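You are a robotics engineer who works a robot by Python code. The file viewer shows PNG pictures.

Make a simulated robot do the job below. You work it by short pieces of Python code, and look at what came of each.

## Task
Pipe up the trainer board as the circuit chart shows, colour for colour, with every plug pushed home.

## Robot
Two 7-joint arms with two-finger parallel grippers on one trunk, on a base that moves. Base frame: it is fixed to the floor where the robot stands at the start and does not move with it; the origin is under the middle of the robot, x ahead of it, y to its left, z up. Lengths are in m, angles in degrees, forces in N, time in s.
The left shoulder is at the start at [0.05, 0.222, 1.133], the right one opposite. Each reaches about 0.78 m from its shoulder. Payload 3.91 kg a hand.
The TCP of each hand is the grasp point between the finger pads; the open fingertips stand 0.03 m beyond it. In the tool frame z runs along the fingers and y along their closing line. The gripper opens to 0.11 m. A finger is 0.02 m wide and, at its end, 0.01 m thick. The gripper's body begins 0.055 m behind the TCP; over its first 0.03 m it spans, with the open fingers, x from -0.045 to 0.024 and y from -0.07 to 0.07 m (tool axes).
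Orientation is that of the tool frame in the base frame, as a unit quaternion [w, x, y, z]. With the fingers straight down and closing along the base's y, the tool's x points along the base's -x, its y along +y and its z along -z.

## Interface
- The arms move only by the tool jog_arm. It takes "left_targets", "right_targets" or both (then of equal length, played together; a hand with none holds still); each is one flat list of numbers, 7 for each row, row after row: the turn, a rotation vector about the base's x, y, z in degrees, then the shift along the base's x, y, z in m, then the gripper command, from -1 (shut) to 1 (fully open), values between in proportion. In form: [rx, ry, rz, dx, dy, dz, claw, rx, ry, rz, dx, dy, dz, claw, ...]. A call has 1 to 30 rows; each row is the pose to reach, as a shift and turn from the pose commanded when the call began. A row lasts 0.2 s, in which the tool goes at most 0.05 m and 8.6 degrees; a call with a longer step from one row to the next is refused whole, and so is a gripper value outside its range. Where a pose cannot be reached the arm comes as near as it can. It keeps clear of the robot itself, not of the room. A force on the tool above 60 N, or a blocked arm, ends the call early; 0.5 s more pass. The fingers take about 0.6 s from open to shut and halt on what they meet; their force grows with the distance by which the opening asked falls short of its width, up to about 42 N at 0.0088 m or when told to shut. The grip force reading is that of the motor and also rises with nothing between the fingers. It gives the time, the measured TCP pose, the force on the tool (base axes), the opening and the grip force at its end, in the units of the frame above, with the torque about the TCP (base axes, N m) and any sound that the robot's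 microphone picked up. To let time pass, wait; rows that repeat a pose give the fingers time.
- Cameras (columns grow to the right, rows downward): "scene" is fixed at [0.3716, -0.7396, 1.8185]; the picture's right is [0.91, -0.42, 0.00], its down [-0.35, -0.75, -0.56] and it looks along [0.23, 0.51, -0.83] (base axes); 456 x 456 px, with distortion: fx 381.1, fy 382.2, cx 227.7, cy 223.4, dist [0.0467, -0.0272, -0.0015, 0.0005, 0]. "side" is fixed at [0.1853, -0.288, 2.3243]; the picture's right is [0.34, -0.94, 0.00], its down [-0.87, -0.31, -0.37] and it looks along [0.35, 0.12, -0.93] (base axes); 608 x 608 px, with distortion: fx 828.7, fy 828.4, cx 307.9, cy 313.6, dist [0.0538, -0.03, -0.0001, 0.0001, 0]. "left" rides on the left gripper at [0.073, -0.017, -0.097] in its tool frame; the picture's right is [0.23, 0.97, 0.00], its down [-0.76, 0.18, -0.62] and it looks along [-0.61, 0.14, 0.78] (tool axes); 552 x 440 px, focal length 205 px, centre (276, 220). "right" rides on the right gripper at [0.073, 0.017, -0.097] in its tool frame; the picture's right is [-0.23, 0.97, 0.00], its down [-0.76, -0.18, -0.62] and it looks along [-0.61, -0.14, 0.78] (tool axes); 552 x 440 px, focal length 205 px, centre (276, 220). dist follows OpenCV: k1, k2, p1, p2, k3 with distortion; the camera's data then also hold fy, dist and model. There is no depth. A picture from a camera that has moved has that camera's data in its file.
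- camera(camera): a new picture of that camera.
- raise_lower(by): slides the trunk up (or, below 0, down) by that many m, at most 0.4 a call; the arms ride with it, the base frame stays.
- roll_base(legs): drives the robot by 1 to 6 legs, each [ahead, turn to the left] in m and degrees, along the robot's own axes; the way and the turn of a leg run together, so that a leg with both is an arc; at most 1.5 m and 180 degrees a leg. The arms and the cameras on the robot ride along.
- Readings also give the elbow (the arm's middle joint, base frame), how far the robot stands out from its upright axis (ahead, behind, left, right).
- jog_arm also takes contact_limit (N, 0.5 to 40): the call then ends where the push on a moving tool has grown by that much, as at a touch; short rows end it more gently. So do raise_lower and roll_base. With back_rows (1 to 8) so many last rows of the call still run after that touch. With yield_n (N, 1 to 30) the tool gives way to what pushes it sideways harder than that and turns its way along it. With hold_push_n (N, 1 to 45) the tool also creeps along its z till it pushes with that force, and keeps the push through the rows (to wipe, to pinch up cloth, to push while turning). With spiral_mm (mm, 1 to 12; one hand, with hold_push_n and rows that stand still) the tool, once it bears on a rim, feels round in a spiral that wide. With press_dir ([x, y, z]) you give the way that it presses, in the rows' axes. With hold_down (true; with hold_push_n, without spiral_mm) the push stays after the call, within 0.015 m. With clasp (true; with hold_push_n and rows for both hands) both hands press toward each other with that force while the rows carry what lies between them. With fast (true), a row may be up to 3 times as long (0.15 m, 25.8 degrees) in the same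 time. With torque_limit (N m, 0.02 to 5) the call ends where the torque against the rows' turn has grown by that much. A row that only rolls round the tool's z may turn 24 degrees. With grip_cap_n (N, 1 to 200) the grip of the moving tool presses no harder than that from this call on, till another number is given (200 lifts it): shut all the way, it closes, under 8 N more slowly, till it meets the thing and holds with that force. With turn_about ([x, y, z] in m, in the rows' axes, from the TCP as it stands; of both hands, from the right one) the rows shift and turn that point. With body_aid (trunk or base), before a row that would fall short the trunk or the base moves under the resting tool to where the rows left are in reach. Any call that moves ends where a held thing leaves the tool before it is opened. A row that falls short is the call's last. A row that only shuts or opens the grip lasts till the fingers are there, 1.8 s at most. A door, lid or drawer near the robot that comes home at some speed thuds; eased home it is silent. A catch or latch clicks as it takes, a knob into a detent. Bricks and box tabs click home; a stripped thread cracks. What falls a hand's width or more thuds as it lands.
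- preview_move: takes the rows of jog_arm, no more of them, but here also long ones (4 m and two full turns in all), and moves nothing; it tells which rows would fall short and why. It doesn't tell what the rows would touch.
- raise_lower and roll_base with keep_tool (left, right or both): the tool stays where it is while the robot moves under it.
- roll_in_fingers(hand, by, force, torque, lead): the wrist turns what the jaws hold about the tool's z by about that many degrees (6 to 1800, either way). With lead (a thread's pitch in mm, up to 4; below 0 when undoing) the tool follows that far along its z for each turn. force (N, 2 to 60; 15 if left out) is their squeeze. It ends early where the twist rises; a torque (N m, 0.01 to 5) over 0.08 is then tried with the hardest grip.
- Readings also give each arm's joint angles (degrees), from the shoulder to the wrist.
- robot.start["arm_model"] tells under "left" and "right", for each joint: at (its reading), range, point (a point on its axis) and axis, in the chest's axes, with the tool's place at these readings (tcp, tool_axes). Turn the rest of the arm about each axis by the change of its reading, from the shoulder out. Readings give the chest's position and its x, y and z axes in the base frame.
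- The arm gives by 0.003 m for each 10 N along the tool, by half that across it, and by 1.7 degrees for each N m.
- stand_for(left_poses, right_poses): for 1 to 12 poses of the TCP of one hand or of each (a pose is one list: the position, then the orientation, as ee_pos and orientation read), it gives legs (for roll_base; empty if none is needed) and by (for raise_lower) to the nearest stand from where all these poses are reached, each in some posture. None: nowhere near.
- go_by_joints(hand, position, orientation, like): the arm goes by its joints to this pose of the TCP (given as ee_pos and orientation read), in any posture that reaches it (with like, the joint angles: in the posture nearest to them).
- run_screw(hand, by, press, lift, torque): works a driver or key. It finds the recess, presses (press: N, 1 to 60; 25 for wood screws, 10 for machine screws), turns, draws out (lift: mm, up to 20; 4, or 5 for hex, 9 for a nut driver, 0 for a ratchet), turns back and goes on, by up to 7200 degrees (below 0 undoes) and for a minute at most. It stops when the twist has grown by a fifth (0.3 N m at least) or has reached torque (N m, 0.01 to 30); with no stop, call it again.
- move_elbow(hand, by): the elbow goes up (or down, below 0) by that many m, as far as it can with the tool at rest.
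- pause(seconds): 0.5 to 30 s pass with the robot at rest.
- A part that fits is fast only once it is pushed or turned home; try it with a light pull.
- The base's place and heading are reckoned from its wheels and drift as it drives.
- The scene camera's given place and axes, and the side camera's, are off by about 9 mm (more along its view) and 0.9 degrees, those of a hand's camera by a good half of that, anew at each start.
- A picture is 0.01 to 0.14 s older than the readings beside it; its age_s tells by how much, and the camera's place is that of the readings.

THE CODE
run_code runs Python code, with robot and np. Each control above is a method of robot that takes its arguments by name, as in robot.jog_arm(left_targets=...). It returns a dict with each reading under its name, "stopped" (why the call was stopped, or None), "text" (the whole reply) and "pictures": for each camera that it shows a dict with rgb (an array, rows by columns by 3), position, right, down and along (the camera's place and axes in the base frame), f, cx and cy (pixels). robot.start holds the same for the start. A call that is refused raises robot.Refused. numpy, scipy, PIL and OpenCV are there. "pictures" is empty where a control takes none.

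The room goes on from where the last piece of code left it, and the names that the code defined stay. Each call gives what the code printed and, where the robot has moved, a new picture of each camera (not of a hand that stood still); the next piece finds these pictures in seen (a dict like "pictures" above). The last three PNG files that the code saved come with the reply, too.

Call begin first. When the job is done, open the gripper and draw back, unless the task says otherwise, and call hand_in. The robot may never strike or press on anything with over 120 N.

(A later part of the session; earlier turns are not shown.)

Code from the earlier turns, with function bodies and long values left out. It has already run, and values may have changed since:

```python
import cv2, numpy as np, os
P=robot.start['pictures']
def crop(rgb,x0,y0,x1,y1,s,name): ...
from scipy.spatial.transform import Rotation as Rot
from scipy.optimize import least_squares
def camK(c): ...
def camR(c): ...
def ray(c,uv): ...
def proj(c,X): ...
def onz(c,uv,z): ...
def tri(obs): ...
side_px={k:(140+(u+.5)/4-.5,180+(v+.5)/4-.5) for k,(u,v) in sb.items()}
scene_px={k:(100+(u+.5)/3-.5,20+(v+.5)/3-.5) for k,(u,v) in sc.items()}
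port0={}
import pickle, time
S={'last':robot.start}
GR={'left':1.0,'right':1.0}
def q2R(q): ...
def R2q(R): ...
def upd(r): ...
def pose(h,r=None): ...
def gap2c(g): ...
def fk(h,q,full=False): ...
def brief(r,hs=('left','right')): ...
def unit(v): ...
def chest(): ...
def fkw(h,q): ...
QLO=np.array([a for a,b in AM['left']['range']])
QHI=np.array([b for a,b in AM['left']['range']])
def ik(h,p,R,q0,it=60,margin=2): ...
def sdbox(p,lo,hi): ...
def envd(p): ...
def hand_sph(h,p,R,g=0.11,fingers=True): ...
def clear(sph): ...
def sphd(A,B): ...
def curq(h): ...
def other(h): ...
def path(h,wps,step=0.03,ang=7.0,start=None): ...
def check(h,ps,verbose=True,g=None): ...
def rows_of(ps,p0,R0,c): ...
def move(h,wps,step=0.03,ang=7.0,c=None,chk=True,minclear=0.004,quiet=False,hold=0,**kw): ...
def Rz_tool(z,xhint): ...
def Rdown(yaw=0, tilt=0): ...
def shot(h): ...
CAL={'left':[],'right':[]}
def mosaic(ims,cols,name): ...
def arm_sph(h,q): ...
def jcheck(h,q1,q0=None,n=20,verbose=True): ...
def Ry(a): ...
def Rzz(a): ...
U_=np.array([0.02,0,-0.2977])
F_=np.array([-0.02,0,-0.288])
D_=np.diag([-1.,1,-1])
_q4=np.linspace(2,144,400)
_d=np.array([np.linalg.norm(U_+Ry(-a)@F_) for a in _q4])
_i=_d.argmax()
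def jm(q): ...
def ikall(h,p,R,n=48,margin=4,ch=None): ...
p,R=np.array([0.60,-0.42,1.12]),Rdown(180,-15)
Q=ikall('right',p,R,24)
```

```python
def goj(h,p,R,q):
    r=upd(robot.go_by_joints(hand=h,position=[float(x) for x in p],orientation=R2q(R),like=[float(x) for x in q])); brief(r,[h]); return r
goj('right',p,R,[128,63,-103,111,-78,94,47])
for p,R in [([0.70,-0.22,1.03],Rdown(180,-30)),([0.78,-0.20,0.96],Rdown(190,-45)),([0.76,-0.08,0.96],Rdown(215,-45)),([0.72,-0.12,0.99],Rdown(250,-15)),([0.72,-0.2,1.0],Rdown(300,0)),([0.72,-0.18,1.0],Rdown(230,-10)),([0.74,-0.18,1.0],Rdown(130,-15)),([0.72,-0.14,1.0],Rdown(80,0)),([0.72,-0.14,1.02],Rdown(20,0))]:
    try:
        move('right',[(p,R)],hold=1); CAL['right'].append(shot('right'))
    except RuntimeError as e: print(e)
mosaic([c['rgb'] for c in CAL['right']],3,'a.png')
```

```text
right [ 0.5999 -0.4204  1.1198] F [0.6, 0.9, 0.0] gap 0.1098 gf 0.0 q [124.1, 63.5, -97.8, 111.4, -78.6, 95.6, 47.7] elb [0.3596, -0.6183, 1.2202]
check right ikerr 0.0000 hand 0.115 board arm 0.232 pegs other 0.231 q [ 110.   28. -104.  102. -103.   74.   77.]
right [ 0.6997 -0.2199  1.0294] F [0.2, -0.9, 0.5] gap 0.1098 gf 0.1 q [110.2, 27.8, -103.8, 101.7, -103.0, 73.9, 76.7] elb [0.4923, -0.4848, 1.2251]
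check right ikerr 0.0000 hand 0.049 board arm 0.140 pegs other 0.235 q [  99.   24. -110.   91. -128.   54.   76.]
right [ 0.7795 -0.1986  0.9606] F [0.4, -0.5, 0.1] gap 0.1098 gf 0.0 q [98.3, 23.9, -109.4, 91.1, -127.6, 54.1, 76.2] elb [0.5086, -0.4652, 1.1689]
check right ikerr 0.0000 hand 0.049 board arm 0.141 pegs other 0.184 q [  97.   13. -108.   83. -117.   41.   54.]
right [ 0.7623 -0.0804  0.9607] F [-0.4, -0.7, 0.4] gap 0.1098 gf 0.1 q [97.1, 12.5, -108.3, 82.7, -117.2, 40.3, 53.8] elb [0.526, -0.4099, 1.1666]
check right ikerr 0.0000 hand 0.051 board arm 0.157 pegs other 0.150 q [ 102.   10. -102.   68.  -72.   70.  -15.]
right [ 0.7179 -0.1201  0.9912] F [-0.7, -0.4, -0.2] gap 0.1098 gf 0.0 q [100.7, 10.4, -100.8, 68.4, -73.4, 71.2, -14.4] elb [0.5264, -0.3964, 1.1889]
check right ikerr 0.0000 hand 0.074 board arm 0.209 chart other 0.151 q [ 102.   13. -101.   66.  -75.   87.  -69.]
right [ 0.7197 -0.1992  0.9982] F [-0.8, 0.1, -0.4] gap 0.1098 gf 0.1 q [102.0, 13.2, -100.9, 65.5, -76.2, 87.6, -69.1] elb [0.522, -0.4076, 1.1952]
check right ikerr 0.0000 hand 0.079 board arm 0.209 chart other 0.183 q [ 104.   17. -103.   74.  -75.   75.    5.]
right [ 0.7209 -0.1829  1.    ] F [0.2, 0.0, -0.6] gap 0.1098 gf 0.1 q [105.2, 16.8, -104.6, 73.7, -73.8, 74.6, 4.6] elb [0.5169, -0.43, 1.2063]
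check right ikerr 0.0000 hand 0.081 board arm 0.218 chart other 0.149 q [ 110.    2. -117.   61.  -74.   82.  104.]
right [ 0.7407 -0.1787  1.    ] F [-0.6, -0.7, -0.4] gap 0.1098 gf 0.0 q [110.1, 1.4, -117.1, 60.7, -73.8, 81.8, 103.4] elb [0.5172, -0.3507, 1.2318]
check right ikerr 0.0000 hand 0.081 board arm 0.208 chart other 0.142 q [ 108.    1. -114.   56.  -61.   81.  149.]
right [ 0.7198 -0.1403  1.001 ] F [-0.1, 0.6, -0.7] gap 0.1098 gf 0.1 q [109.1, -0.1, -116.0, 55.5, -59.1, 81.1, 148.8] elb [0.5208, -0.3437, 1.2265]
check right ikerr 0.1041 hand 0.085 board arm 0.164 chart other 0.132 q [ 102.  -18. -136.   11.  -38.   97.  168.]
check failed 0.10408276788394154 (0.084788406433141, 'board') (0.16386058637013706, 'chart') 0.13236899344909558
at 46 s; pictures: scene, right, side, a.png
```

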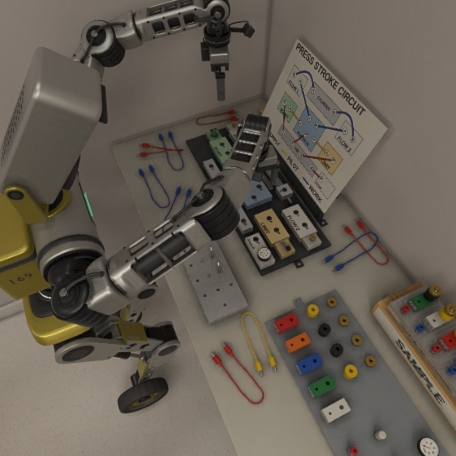

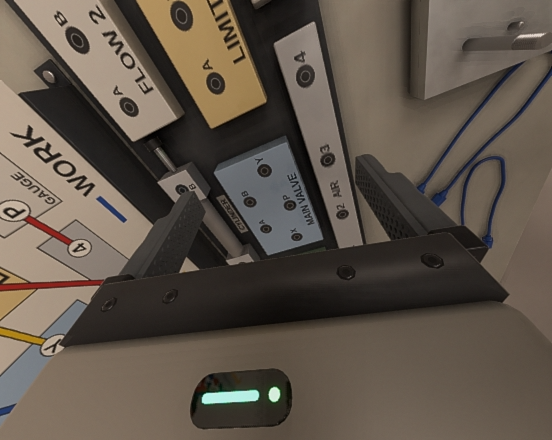

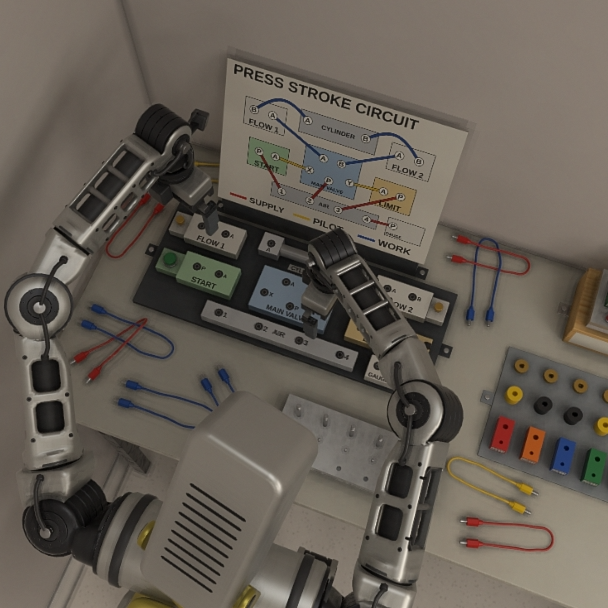

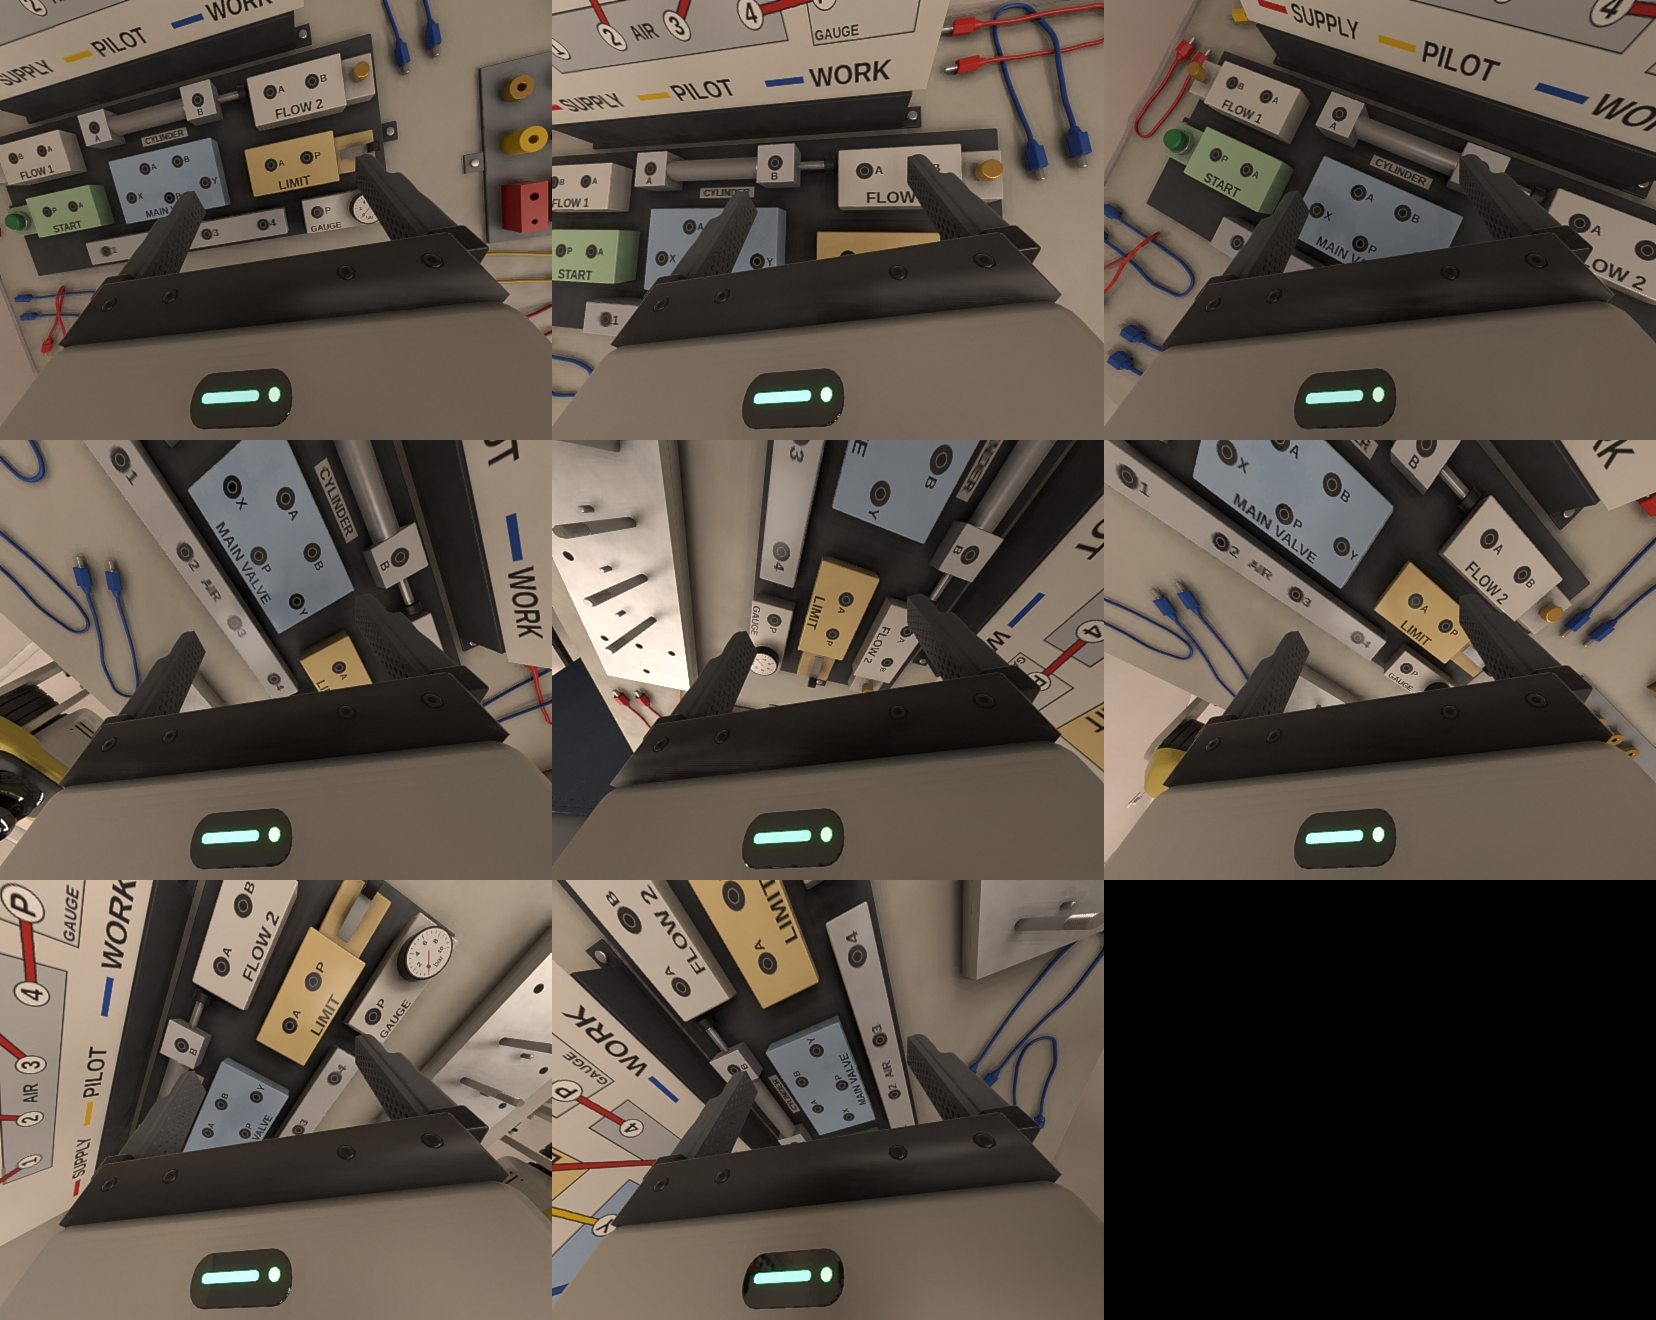

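```python
from scipy import ndimage as ndi
CORR={k:np.zeros(6) for k in('left','right','side','scene')}
def cc(c,corr=None):
    k=CORR[c['name']] if corr is None else corr
    R=camR(c); d=dict(c); R2=Rot.from_rotvec(k[3:6]).as_matrix()@R
    d['position']=np.array(c['position'])+R.T@k[:3]; d['right'],d['down'],d['along']=R2
    return d
def rectify(c,X,half,res,ex=(0,-1,0),ey=(-1,0,0),interp=cv2.INTER_CUBIC):
    hx,hy=(half,half) if np.isscalar(half) else half
    a=np.arange(-round(hx/res),round(hx/res)+1)*res; b=np.arange(-round(hy/res),round(hy/res)+1)*res
    A,B=np.meshgrid(a,b); W=np.array(X)+A[...,None]*np.array(ex,float)+B[...,None]*np.array(ey,float)
    uv=proj(c,W.reshape(-1,3)); dep=(W.reshape(-1,3)-c['position'])@c['along']; uv[dep<0.01]=-100
    uv=uv.reshape(*A.shape,2).astype(np.float32)
    return cv2.remap(c['rgb'],uv[...,0],uv[...,1],interp),W,uv
HM={}
for h,polys in {'left':[[(0,365),(35,295),(60,258),(105,232),(140,195),(178,165),(198,172),(197,208),(160,262),(365,285),(335,232),(345,200),(362,203),(392,238),(432,298),(458,360),(495,440),(0,440)]],
                'right':[[(0,410),(60,335),(90,285),(118,272),(150,225),(185,186),(198,186),(210,208),(185,265),(385,235),(352,188),(352,152),(374,150),(410,172),(455,222),(492,240),(514,296),(552,335),(552,440),(0,440)]]}.items():
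    m=np.zeros((440,552),np.uint8); cv2.fillPoly(m,[np.array(p) for p in polys],1); HM[h]=m
def findport(c,X,search=0.012,res=0.0004,rad=0.008):
    im,W,uv=rectify(c,X,search+0.012,res); g=im.astype(np.float32).mean(2); g=np.log(g+8)
    n=int(round(0.0115/res)); yy,xx=np.mgrid[-n:n+1,-n:n+1]*res; rr=np.hypot(xx,yy)
    ins=((rr<rad-0.0004)&(rr>0.005)).astype(np.float32); out=((rr>rad+0.0004)&(rr<0.0105)).astype(np.float32)
    k=out/out.sum()-ins/ins.sum(); s=cv2.filter2D(g,-1,k)[n:-n,n:-n]
    i,j=np.unravel_index(s.argmax(),s.shape)
    if min(i,j)<1 or max(i,j)>s.shape[0]-2: return None
    di=0.5*(s[i-1,j]-s[i+1,j])/(s[i-1,j]-2*s[i,j]+s[i+1,j]); dj=0.5*(s[i,j-1]-s[i,j+1])/(s[i,j-1]-2*s[i,j]+s[i,j+1])
    Xn=W[i+n,j+n]+dj*res*np.array([0,-1,0])+di*res*np.array([-1,0,0])
    U=uv[i:i+2*n+1,j:j+2*n+1][rr<0.009]; Hh,Ww=c['rgb'].shape[:2]
    if U.min()<1 or U[:,0].max()>Ww-2 or U[:,1].max()>Hh-2: return None
    if c['name'] in HM and HM[c['name']][U[:,1].astype(int),U[:,0].astype(int)].any(): return None
    return Xn,proj(c,Xn)[0],float(s.max())
names=list(port0)
PORT={k:np.array([v[0],v[1],0.885]) for k,v in port0.items()}
def detect(views,search,thr=0.25):
    obs=[]
    for vi,c in enumerate(views):
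        d=cc(c)
        for k in names:
            if (PORT[k]-d['position'])@d['along']<0.05: continue
            f=findport(d,PORT[k],search)
            if f and f[2]>thr: obs.append((vi,k,f[1]))
    return obs
def bundle(views,obs):
    x0=np.r_[CORR['left'],CORR['right'],np.concatenate([PORT[k] for k in names])]
    def res(x):
        ds=[cc(c,x[:6] if c['name']=='left' else x[6:12]) for c in views]; Pp=x[12:].reshape(-1,3)
        return np.r_[np.concatenate([proj(ds[vi],Pp[names.index(k)])[0]-uv for vi,k,uv in obs]),x[:12]/0.02*0.3]
    s=least_squares(res,x0,loss='soft_l1',f_scale=0.6,x_scale=0.001)
    CORR['left']=s.x[:6];CORR['right']=s.x[6:12]
    for i,k in enumerate(names): PORT[k]=s.x[12+3*i:15+3*i]
    e=np.linalg.norm(res(s.x)[:-12].reshape(-1,2),axis=1); return e
views=CAL['left']+CAL['right']
for srch in (0.016,0.008,0.004):
    obs=detect(views,srch); e=bundle(views,obs); print(len(obs),np.median(e),np.percentile(e,90),e.max(),CORR['left'],CORR['right'])
for k in names: print(k,PORT[k],sum(o[1]==k for o in obs))
print([round(float(np.median([ee for ee,o in zip(e,obs) if o[0]==vi])),2) for vi in range(len(views))])
```

```text
182 0.40681795548197475 1.016597975972881 14.69391764039583 [ 0.005  -0.0067 -0.0045  0.0104  0.0035  0.0016] [ 0.0015  0.0017  0.0013  0.0085 -0.0063  0.0034]
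184 0.3736369677763779 1.0044621632051356 2.6453134670188034 [ 0.0049 -0.0068 -0.0046  0.0105  0.0031  0.0018] [ 0.0015  0.0018  0.0013  0.0084 -0.0063  0.0033]
185 0.3901340033024751 0.9967063965352532 2.6375434464829843 [ 0.0049 -0.0068 -0.0046  0.0105  0.0031  0.0018] [ 0.0015  0.0018  0.0013  0.0083 -0.0062  0.0034]
F1B [0.8298 0.156  0.8864] 7
F1A [0.8297 0.1069 0.8857] 11
CA [0.8414 0.0171 0.8852] 9
CB [ 0.8409 -0.1334  0.8855] 8
F2A [ 0.8288 -0.2233  0.8852] 10
F2B [ 0.8291 -0.2736  0.8841] 9
SP [0.747  0.1319 0.8861] 8
SA [0.7467 0.0878 0.8855] 9
MA [ 0.775  -0.0385  0.8851] 13
MB [ 0.7751 -0.0865  0.8851] 13
MX [ 0.741  -0.0073  0.8852] 10
MP [ 0.731  -0.0622  0.8854] 10
MY [ 0.7409 -0.1175  0.8851] 10
LA [ 0.7456 -0.2078  0.8846] 9
LP [ 0.7455 -0.2527  0.8859] 7
A1 [0.6735 0.0581 0.8855] 10
A2 [ 0.6731 -0.0219  0.8856] 8
A3 [ 0.6726 -0.1019  0.8853] 9
A4 [ 0.6722 -0.1823  0.8848] 9
GP [ 0.6762 -0.2551  0.8842] 6
[0.32, 0.16, 0.34, 0.38, 0.23, 0.96, 0.92, 0.25, 0.43, 0.43, 0.66, 0.71, 1.71, 0.58, 0.7, 0.24]
at 46 s; pictures: none, as the robot has not moved
```

```python
for k in names: PORT[k][2]=0.8853
for vi,c in enumerate(views):
    O=[o for o in obs if o[0]==vi]; d=cc(c)
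    def res(x): 
        dd=dict(d); dd['position']=d['position']+x
        return np.concatenate([proj(dd,PORT[k])[0]-uv for _,k,uv in O])
    s=least_squares(res,np.zeros(3),x_scale=0.001); print(vi,c['name'],len(O),s.x*1000,'rms %.2f'%np.sqrt(np.mean(s.fun**2)),c['age_s'])
for n,px in(('side',side_px),('scene',scene_px)):
    c=dict(P[n]);c['name']=n
    def res(x): return np.r_[np.concatenate([proj(cc(c,x),PORT[k])[0]-px[k] for k in names]),x[:3]/0.009*0.3,x[3:]/0.012*0.3]
    s=least_squares(res,np.zeros(6),x_scale=0.001);CORR[n]=s.x;print(n,s.x,np.sqrt(np.mean(s.fun**2)))
def overlay(c,pts,s=3,box=None,col=(0,255,0),lines=()):
    x0,y0,x1,y1=box or (0,0,c['rgb'].shape[1],c['rgb'].shape[0])
    im=cv2.resize(c['rgb'][y0:y1,x0:x1],None,fx=s,fy=s,interpolation=cv2.INTER_CUBIC)
    tf=lambda X:((proj(c,X)-[x0,y0]+.5)*s-.5)
    if len(pts):
        for u,v in tf(pts): cv2.circle(im,(int(round(u)),int(round(v))),2,col,-1)
    for L in lines: cv2.polylines(im,[np.round(tf(L)).astype(np.int32)],False,col,1,cv2.LINE_AA)
    return im
def finger_lines(h,g=None):
    p,R=pose(h); g=S['last'][h+'_finger_gap'] if g is None else g; L=[]
    for s in(-1,1):
        L.append(p+np.array([[0.01,s*g/2,0],[0.01,s*g/2,0.03],[-0.01,s*g/2,0.03],[-0.01,s*g/2,0]])@R.T)
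        L.append(p+np.array([[0.01,s*g/2,0.03],[0.01,s*(g/2+0.01),0.03],[0.01,s*(g/2+0.01),0]])@R.T)
    return L
move('right',[([0.66,-0.16,1.02],Rdown(150,-10))],hold=1)
def grip(h,g=None,c=None,n=1,**kw):
    GR[h]=gap2c(g) if c is None else c
    r=upd(robot.jog_arm(**{h+'_targets':[0,0,0,0,0,0,GR[h]]*n},**kw)); return r
grip('right',0.02);grip('left',0.02)
ims=[overlay(cc(shot(h)),[],4,(170,110,400,300),lines=finger_lines(h)) for h in('left','right')]
mosaic(ims,2,'a.png'); brief(S['last'])
```

```text
0 left 20 [-0.0171  0.3736 -0.0362] rms 0.19 0.018
1 left 15 [ 0.0579 -0.1783  0.4397] rms 0.25 0.028
2 left 13 [-0.2791  0.0459  0.6897] rms 0.22 0.018
3 left 11 [ 0.3604 -0.1839  0.0814] rms 0.16 0.027
4 left 13 [ 0.2305 -0.1548 -0.0624] rms 0.30 0.036
5 left 8 [-0.273  -0.9785  0.578 ] rms 0.18 0.045
6 left 6 [-0.3842  0.7098 -0.6523] rms 0.16 0.02
7 left 13 [-0.2062 -0.2103 -0.4455] rms 0.17 0.023
8 right 17 [ 0.7291 -0.0721 -0.271 ] rms 0.32 0.029
9 right 9 [ 0.3106  0.3632 -0.1099] rms 0.28 0.035
10 right 8 [-0.364   0.5323 -1.5673] rms 0.22 0.024
11 right 11 [ 0.6451 -0.346   0.9264] rms 0.17 0.033
12 right 8 [-1.6874 -0.2832  0.1153] rms 0.31 0.041
13 right 12 [-0.2314 -0.5061 -0.2566] rms 0.34 0.036
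14 right 10 [-0.6915  0.1096  0.1591] rms 0.28 0.016
15 right 11 [ 0.1559 -0.1585  0.5318] rms 0.22 0.025
side [-0.0107 -0.0079 -0.003   0.0052 -0.011   0.0079] 0.18496353610877378
scene [-0.0028 -0.0028 -0.0102  0.01    0.0031 -0.013 ] 0.19763957321716955
check right ikerr 0.0002 hand 0.078 pegs arm 0.216 chart other 0.144 q [ 116.   10. -112.   85.  -72.   79.   99.]
right [ 0.6587 -0.1607  1.0191] F [0.6, -0.2, 0.0] gap 0.1098 gf 0.2 q [115.9, 10.6, -111.1, 85.5, -72.8, 78.7, 98.7] elb [0.5023, -0.3969, 1.2628]
left [0.7402 0.1201 1.1571] F [0.5, 0.5, 0.4] gap 0.02 gf 0.0 q [124.5, 25.4, -119.5, 49.3, -58.3, 100.6, -0.9] elb [0.4673, 0.1973, 1.2844]
right [ 0.6603 -0.1589  1.0194] F [0.0, -0.5, -0.1] gap 0.0203 gf 0.1 q [115.8, 10.5, -111.1, 85.3, -72.8, 78.8, 98.6] elb [0.5058, -0.397, 1.2592]
at 51 s; pictures: scene, right, left, side, a.png
```

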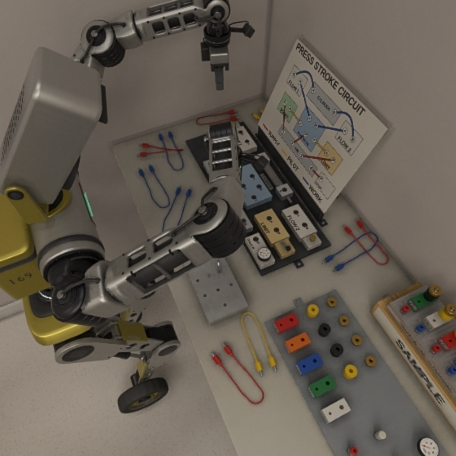

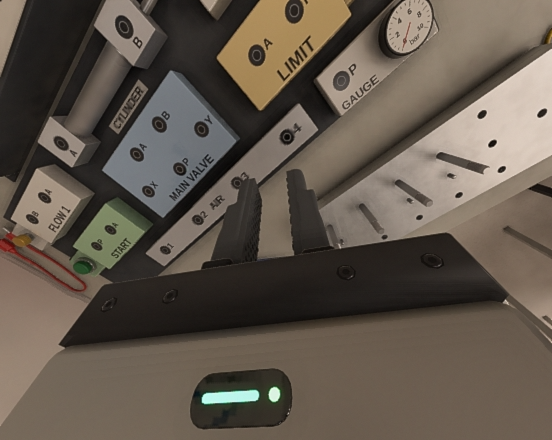

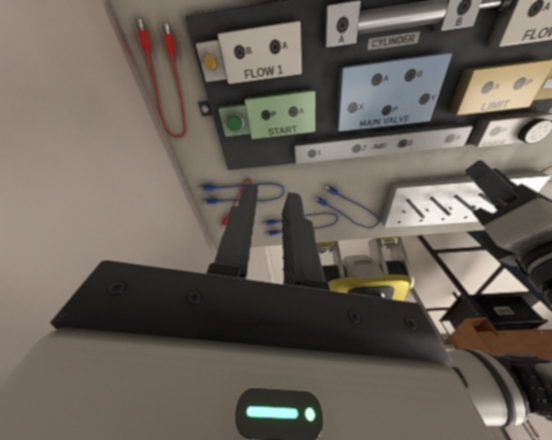

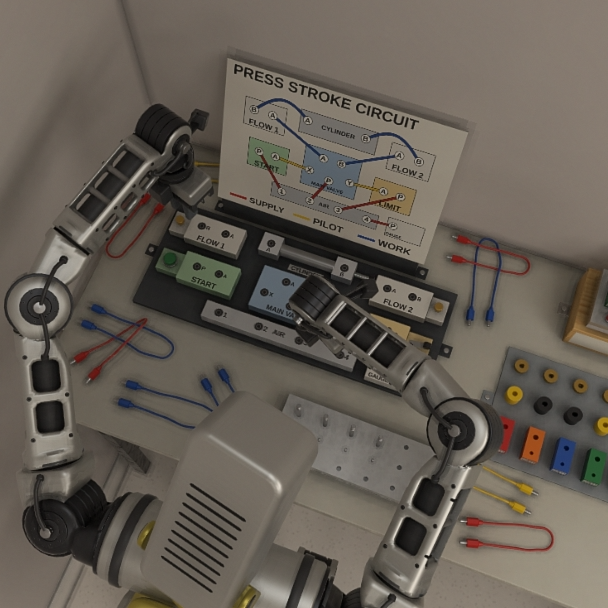

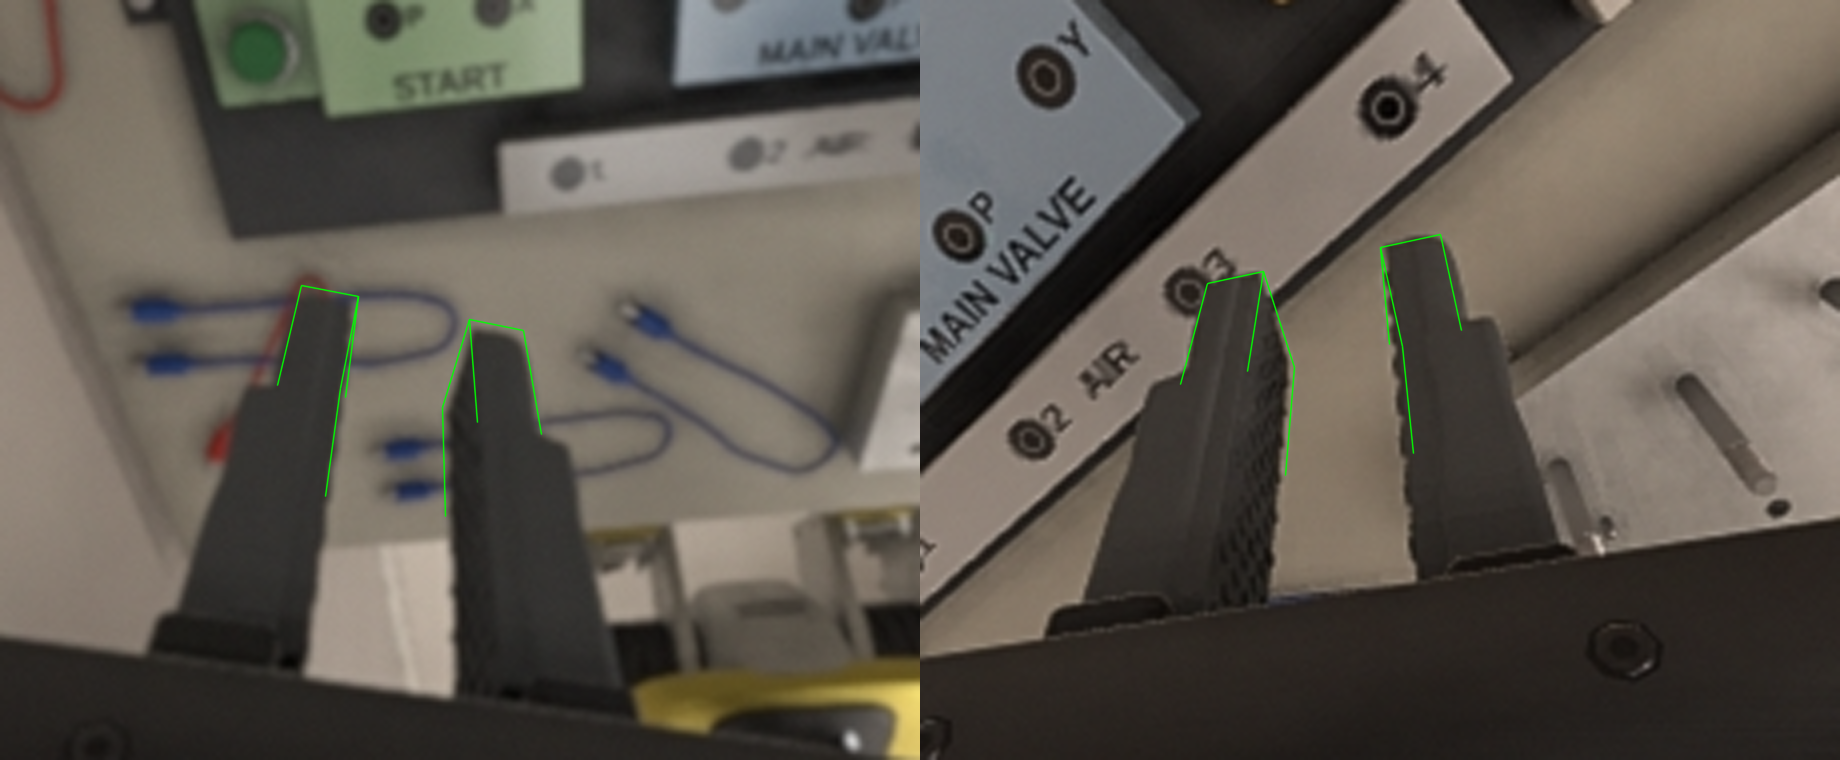

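```python
grip('right',0.06)
V=[]
for p,R in [([0.56,-0.02,0.98],Rdown(200,-20)),([0.52,0.03,0.925],Rdown(240,-30)),([0.53,0.0,0.92],Rdown(170,-20))]:
    try:
        move('right',[(p,R)],hold=2); V.append(cc(shot('right')))
    except RuntimeError as e: print(e)
def topview(c,X,half,res,grid=0.01,lab=True):
    im,W,uv=rectify(c,X,half,res); im=im.copy()
    hx,hy=(half,half) if np.isscalar(half) else half
    nx,ny=round(hx/res),round(hy/res)
    for y in np.arange(np.ceil((X[1]-hx)/grid),np.floor((X[1]+hx)/grid)+1)*grid:
        u=int(round(nx-(y-X[1])/res)); cv2.line(im,(u,0),(u,8),(255,255,255),1)
        if round(y/grid)%2==0: cv2.putText(im,'%.2f'%y,(u-16,20),0,0.4,(255,255,255),1)
    for x in np.arange(np.ceil((X[0]-hy)/grid),np.floor((X[0]+hy)/grid)+1)*grid:
        v=int(round(ny-(x-X[0])/res)); cv2.line(im,(0,v),(8,v),(255,255,255),1)
        if round(x/grid)%2==0: cv2.putText(im,'%.2f'%x,(10,v+4),0,0.4,(255,255,255),1)
    return im
mosaic([topview(c,[0.56,0.03,0.847],0.055,0.0002) for c in V],3,'a.png')
mosaic([c['rgb'] for c in V],3,'b.png')
```

```text
check right ikerr 0.0000 hand 0.053 pegs arm 0.211 pegs other 0.132 q [ 115.   -5. -107.   98.  -88.   66.   83.]
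right [ 0.5587 -0.0203  0.9786] F [0.1, -0.6, 0.6] gap 0.0604 gf 0.1 q [114.6, -5.4, -107.4, 98.5, -88.7, 64.7, 84.3] elb [0.5028, -0.3155, 1.2568]
check right ikerr 0.0000 hand 0.058 table arm 0.151 pegs other 0.132 q [ 107.   -7. -113.  104. -108.   44.   63.]
right [0.5203 0.0304 0.9256] F [-0.2, -0.1, 0.9] gap 0.0604 gf 0.2 q [107.0, -6.9, -112.3, 103.5, -107.1, 44.7, 61.7] elb [0.5161, -0.3071, 1.2179]
check right ikerr 0.0000 hand 0.051 table arm 0.156 pegs other 0.098 q [ 106.  -18. -109.   91.  -93.   75.  119.]
right [0.5299 0.0002 0.9199] F [0.5, 0.0, -0.1] gap 0.0604 gf 0.1 q [105.8, -17.4, -109.1, 90.9, -92.9, 75.2, 118.9] elb [0.5045, -0.2545, 1.208]
at 58 s; pictures: scene, right, side, a.png, b.png
```

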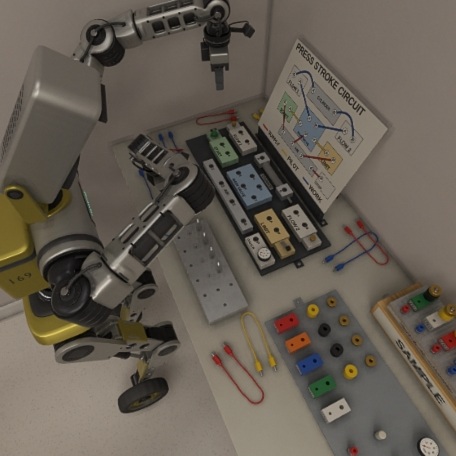

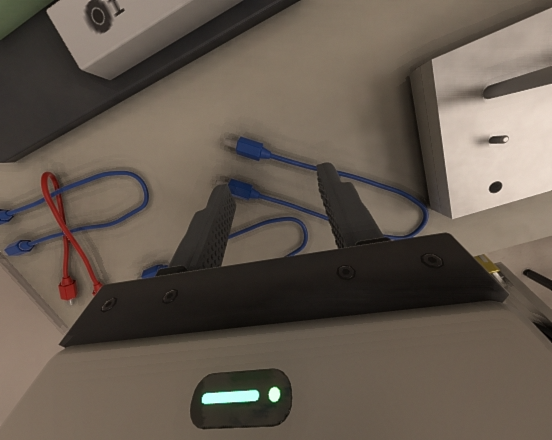

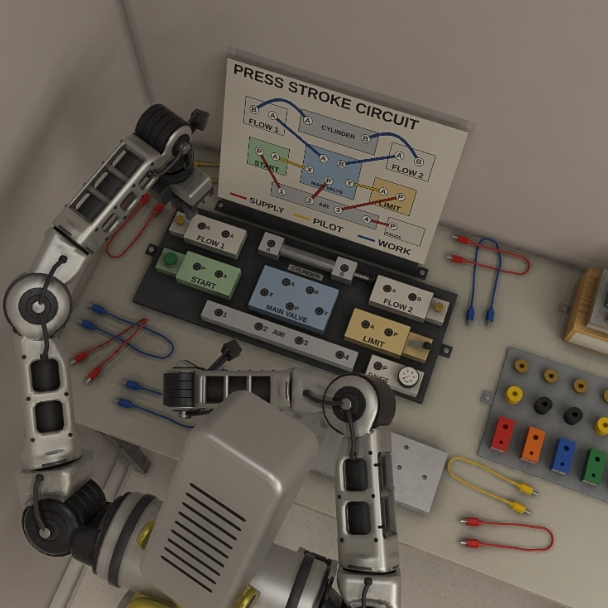

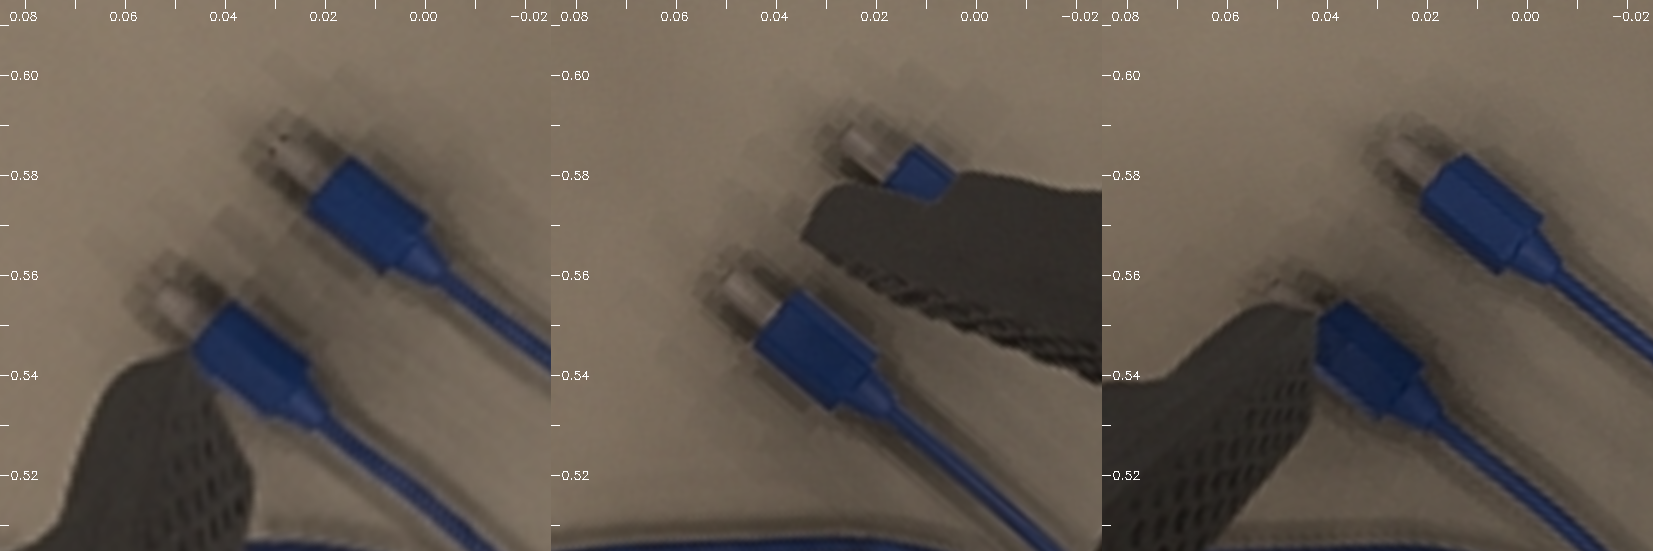

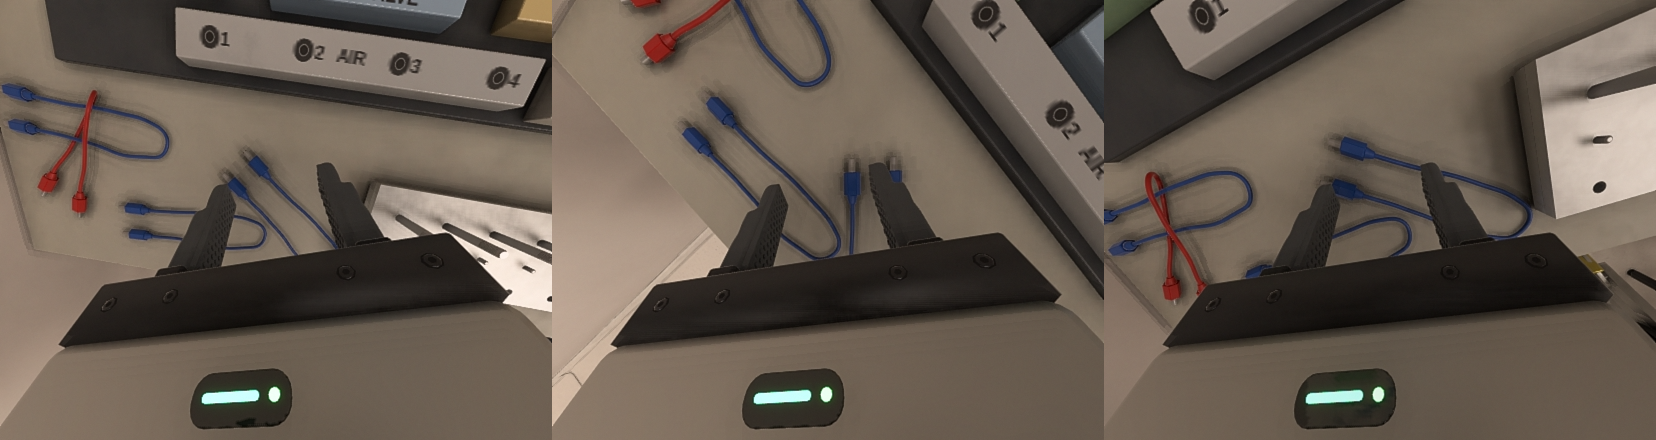

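```python
from scipy.spatial import ConvexHull
def cscore(rgb,col):
    f=rgb.astype(np.float32); R_,G_,B_=f[...,0],f[...,1],f[...,2]; s=R_+G_+B_+25
    if col=='b': return (B_-R_)/s
    if col=='r': return (R_-G_)/s
    return (np.minimum(R_,G_)-B_)/s
def perp(a):
    a=unit(a); u=unit(np.cross(a,[0,0,1]) if abs(a[2])<0.9 else np.cross(a,[1,0,0])); return u,np.cross(a,u)
_an=np.linspace(0,2*np.pi,14,endpoint=False)
def circ(X,a,s,r):
    u,v=perp(a); return X+a*s+r*(np.cos(_an)[:,None]*u+np.sin(_an)[:,None]*v)
PD=dict(r=0.0066,L=0.020,c=0.009,rc0=0.0042,rc1=0.0026,rt=0.002,tip=0.013,rtip=0.003)
def parts(X,a,tube=0.010,D=None):
    D=D or PD; h=D['L']/2
    return [np.vstack([circ(X,a,h,D['r']),circ(X,a,-h,D['r'])]),np.vstack([circ(X,a,-h,D['rc0']),circ(X,a,-h-D['c'],D['rc1'])]),
            np.vstack([circ(X,a,-h-D['c']+0.002,D['rt']),circ(X,a,-h-D['c']-tube,D['rt'])])]
def tippart(X,a): return np.vstack([circ(X,a,PD['L']/2,PD['rtip']),circ(X,a,PD['L']/2+PD['tip'],PD['rtip'])])
def hulld(pts,px):
    E=ConvexHull(pts).equations; return (px@E[:,:2].T+E[:,2]).max(1)
def fboxes(p,R,g):
    B=[]
    for s in(-1,1):
        B.append(p+np.array([[x,s*(g/2+y),z] for x in(-0.0105,0.0105) for y in(-0.0003,0.0105) for z in(0,0.0305)])@R.T)
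        B.append(p+np.array([[x,s*(g/2+y),z] for x in(-0.0105,0.0105) for y in(-0.0003,0.0165) for z in(-0.06,0.001)])@R.T)
    return B
def shot(h):
    r=robot.camera(camera=h); c=dict(r['pictures'][h]); c['name']=h
    c['hands']={k:(*pose(k),S['last'][k+'_finger_gap']) for k in('left','right')}
    return cc(c)
def occl(c,px,X):
    o=np.zeros(len(px),bool); dX=np.linalg.norm(X-c['position'])
    for k,(p,R,g) in c.get('hands',{}).items():
        for B in fboxes(p,R,g):
            dd=(B-c['position'])@c['along']
            if dd.min()<0.01 or np.linalg.norm(B-c['position'],axis=1).min()>dX+0.002: continue
            o|=hulld(proj(c,B),px)<1.0
    return o
def fitplug(views,X0,a0,col,fixz=None,level=False,dims=False,tube=0.010,ret=False,prior=None):
    X=np.array(X0,float);a=unit(a0);D=dict(PD)
    for rnd,(grow,sg) in enumerate([(0.010,0.0025),(0.004,0.0008),(0.0025,0.0)]):
        data=[]
        for c in views:
            dep=(X-c['position'])@c['along']; ppm=c['f']/dep; pr=[proj(c,p) for p in parts(X,a,tube,D)]; al=np.vstack(pr)
            g=grow*ppm+1; lo=np.maximum(np.floor(al.min(0)-g),0).astype(int); hi=np.minimum(np.ceil(al.max(0)+g),np.array(c['rgb'].shape[1::-1])-1).astype(int)
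            if (hi<=lo).any(): continue
            xs,ys=np.meshgrid(np.arange(lo[0],hi[0]+1),np.arange(lo[1],hi[1]+1)); px=np.c_[xs.ravel(),ys.ravel()].astype(float)
            d=np.min([hulld(p,px) for p in pr],0); keep=(d<g)&~occl(c,px,X)
            e0,e1=proj(c,[X,X-a*(D['L']/2+D['c']+tube-0.002)]); t=e1-e0
            if np.linalg.norm(t)>0.012*ppm: keep&=((px-e1)@t<0)
            if keep.sum()<20: continue
            px=px[keep]; d=d[keep]; sc=cscore(c['rgb'],col)[px[:,1].astype(int),px[:,0].astype(int)]
            fg=np.percentile(sc,97) if rnd==0 else np.percentile(sc[d<0],70); bg=np.median(sc[d>0])
            if fg-bg<0.06: continue
            m=np.clip(((sc-bg)/(fg-bg)-0.5)*1.4+0.5,0,1)
            data.append((c,px,m,max(0.55,sg*ppm)))
        u,v=perp(a)
        def unp(x):
            Xn=X+x[:3]*0.001; an=unit(a+u*x[3]*0.05+v*x[4]*0.05); Dn=dict(D)
            if fixz is not None: Xn[2]=fixz
            if level: an[2]=0; an=unit(an)
            if dims and rnd==2:
                for i,k in enumerate(('r','L','c','rc0','rc1','rt')): Dn[k]=D[k]+x[5+i]*0.001
            return Xn,an,Dn
        def res(x):
            Xn,an,Dn=unp(x); out=[x*0.03]
            if prior is not None: out.append(prior(Xn,an))
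            for c,px,m,s in data:
                d=np.min([hulld(proj(c,p),px) for p in parts(Xn,an,tube,Dn)],0); out.append(1/(1+np.exp(np.clip(d/s*1.5,-30,30)))-m)
            return np.concatenate(out)
        s=least_squares(res,np.zeros(11 if dims else 5),diff_step=None,jac=lambda x:np.stack([(res(x+0.03*e)-res(x-0.03*e))/0.06 for e in np.eye(len(x))],1),max_nfev=15)
        X,a,D=unp(s.x)
    rms=float(np.sqrt(np.mean(s.fun**2)))
    return (X,a,rms,D) if dims else (X,a,rms)
def plugview(c,X,a,size=360,span=0.04,extra=()):
    dep=(X-c['position'])@c['along']; hw=span*c['f']/dep; u,v=proj(c,X)[0]; s=size/(2*hw)
    M=np.array([[s,0,size/2-s*u],[0,s,size/2-s*v]]); im=cv2.warpAffine(c['rgb'],M,(size,size),flags=cv2.INTER_CUBIC)
    im=np.clip(im.astype(np.float32)*1.35,0,255).astype(np.uint8)
    if a is not None:
      for p in parts(X,a)+[tippart(X,a)]:
        q=proj(c,p)*s+M[:,2]; q=q[ConvexHull(q).vertices]; cv2.polylines(im,[np.round(q*8).astype(np.int32)],True,(0,255,0),1,cv2.LINE_AA,3)
    for L in extra:
        q=proj(c,L)*s+M[:,2]; cv2.polylines(im,[np.round(q*8).astype(np.int32)],False,(0,255,255),1,cv2.LINE_AA,3)
    return im
for c in V: c['hands']={'right':(*c['tcp'],0.0604)}
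ims=[]
for X0 in([0.572,0.011,0.847],[0.544,0.033,0.847]):
    t=time.time(); X,a,rms,D=fitplug(V,X0,[0.62,0.78,0],'b',dims=True); print(X,a,rms,{k:round(v,4) for k,v in D.items()},time.time()-t)
    ims+=[plugview(c,X,a) for c in V]
mosaic(ims,3,'a.png')
crop(V[2]['rgb'],0,140,170,330,5,'b.png')
```

```text
[0.572  0.0082 0.8549] [ 0.5735  0.7412 -0.349 ] 0.17689708750291896 {'r': np.float64(0.0069), 'L': np.float64(0.0186), 'c': np.float64(0.0104), 'rc0': np.float64(0.0048), 'rc1': np.float64(0.0026), 'rt': np.float64(0.0015), 'tip': 0.013, 'rtip': 0.003} 5.023574113845825
[0.5445 0.0318 0.8536] [ 0.622   0.7719 -0.1311] 0.14654922241673618 {'r': np.float64(0.0068), 'L': np.float64(0.019), 'c': np.float64(0.0093), 'rc0': np.float64(0.005), 'rc1': np.float64(0.0022), 'rt': np.float64(0.0015), 'tip': 0.013, 'rtip': 0.003} 5.51513671875
at 58 s; pictures: a.png, b.png
```

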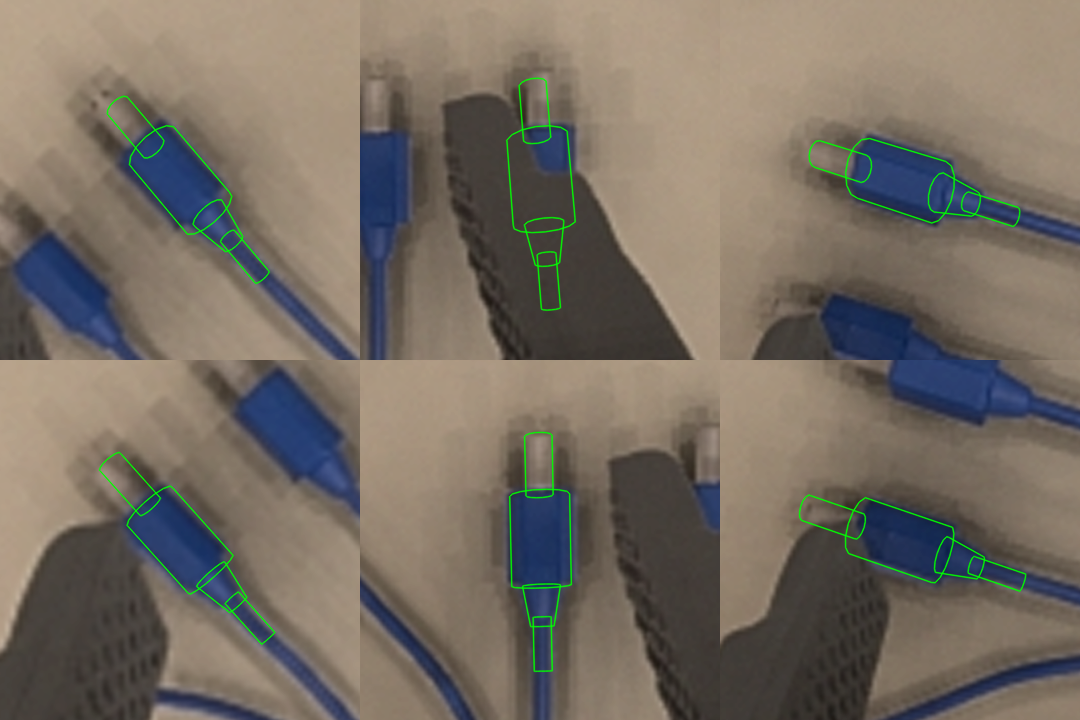

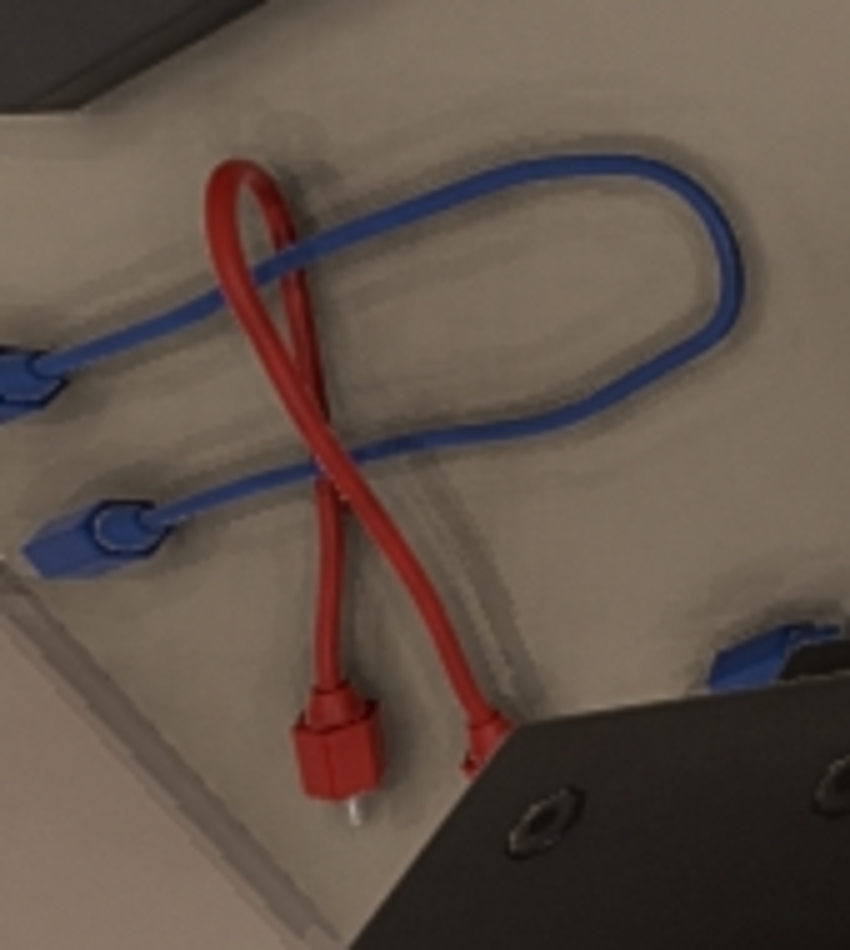

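```python
PD.update(r=0.0069,L=0.0195,c=0.009,rc0=0.0046,rc1=0.0025,rt=0.0017,tip=0.013,rtip=0.003)
SIDE0=cc(dict(P['side'],name='side'));SCENE0=cc(dict(P['scene'],name='scene'))
crop(P['side']['rgb'],255,380,465,525,5,'a.png')
crop(P['scene']['rgb'],160,205,260,335,8,'b.png')
crop(CAL['right'][1]['rgb'],380,0,552,200,5,'c.png')
```

```text
at 58 s; pictures: a.png, b.png, c.png
```

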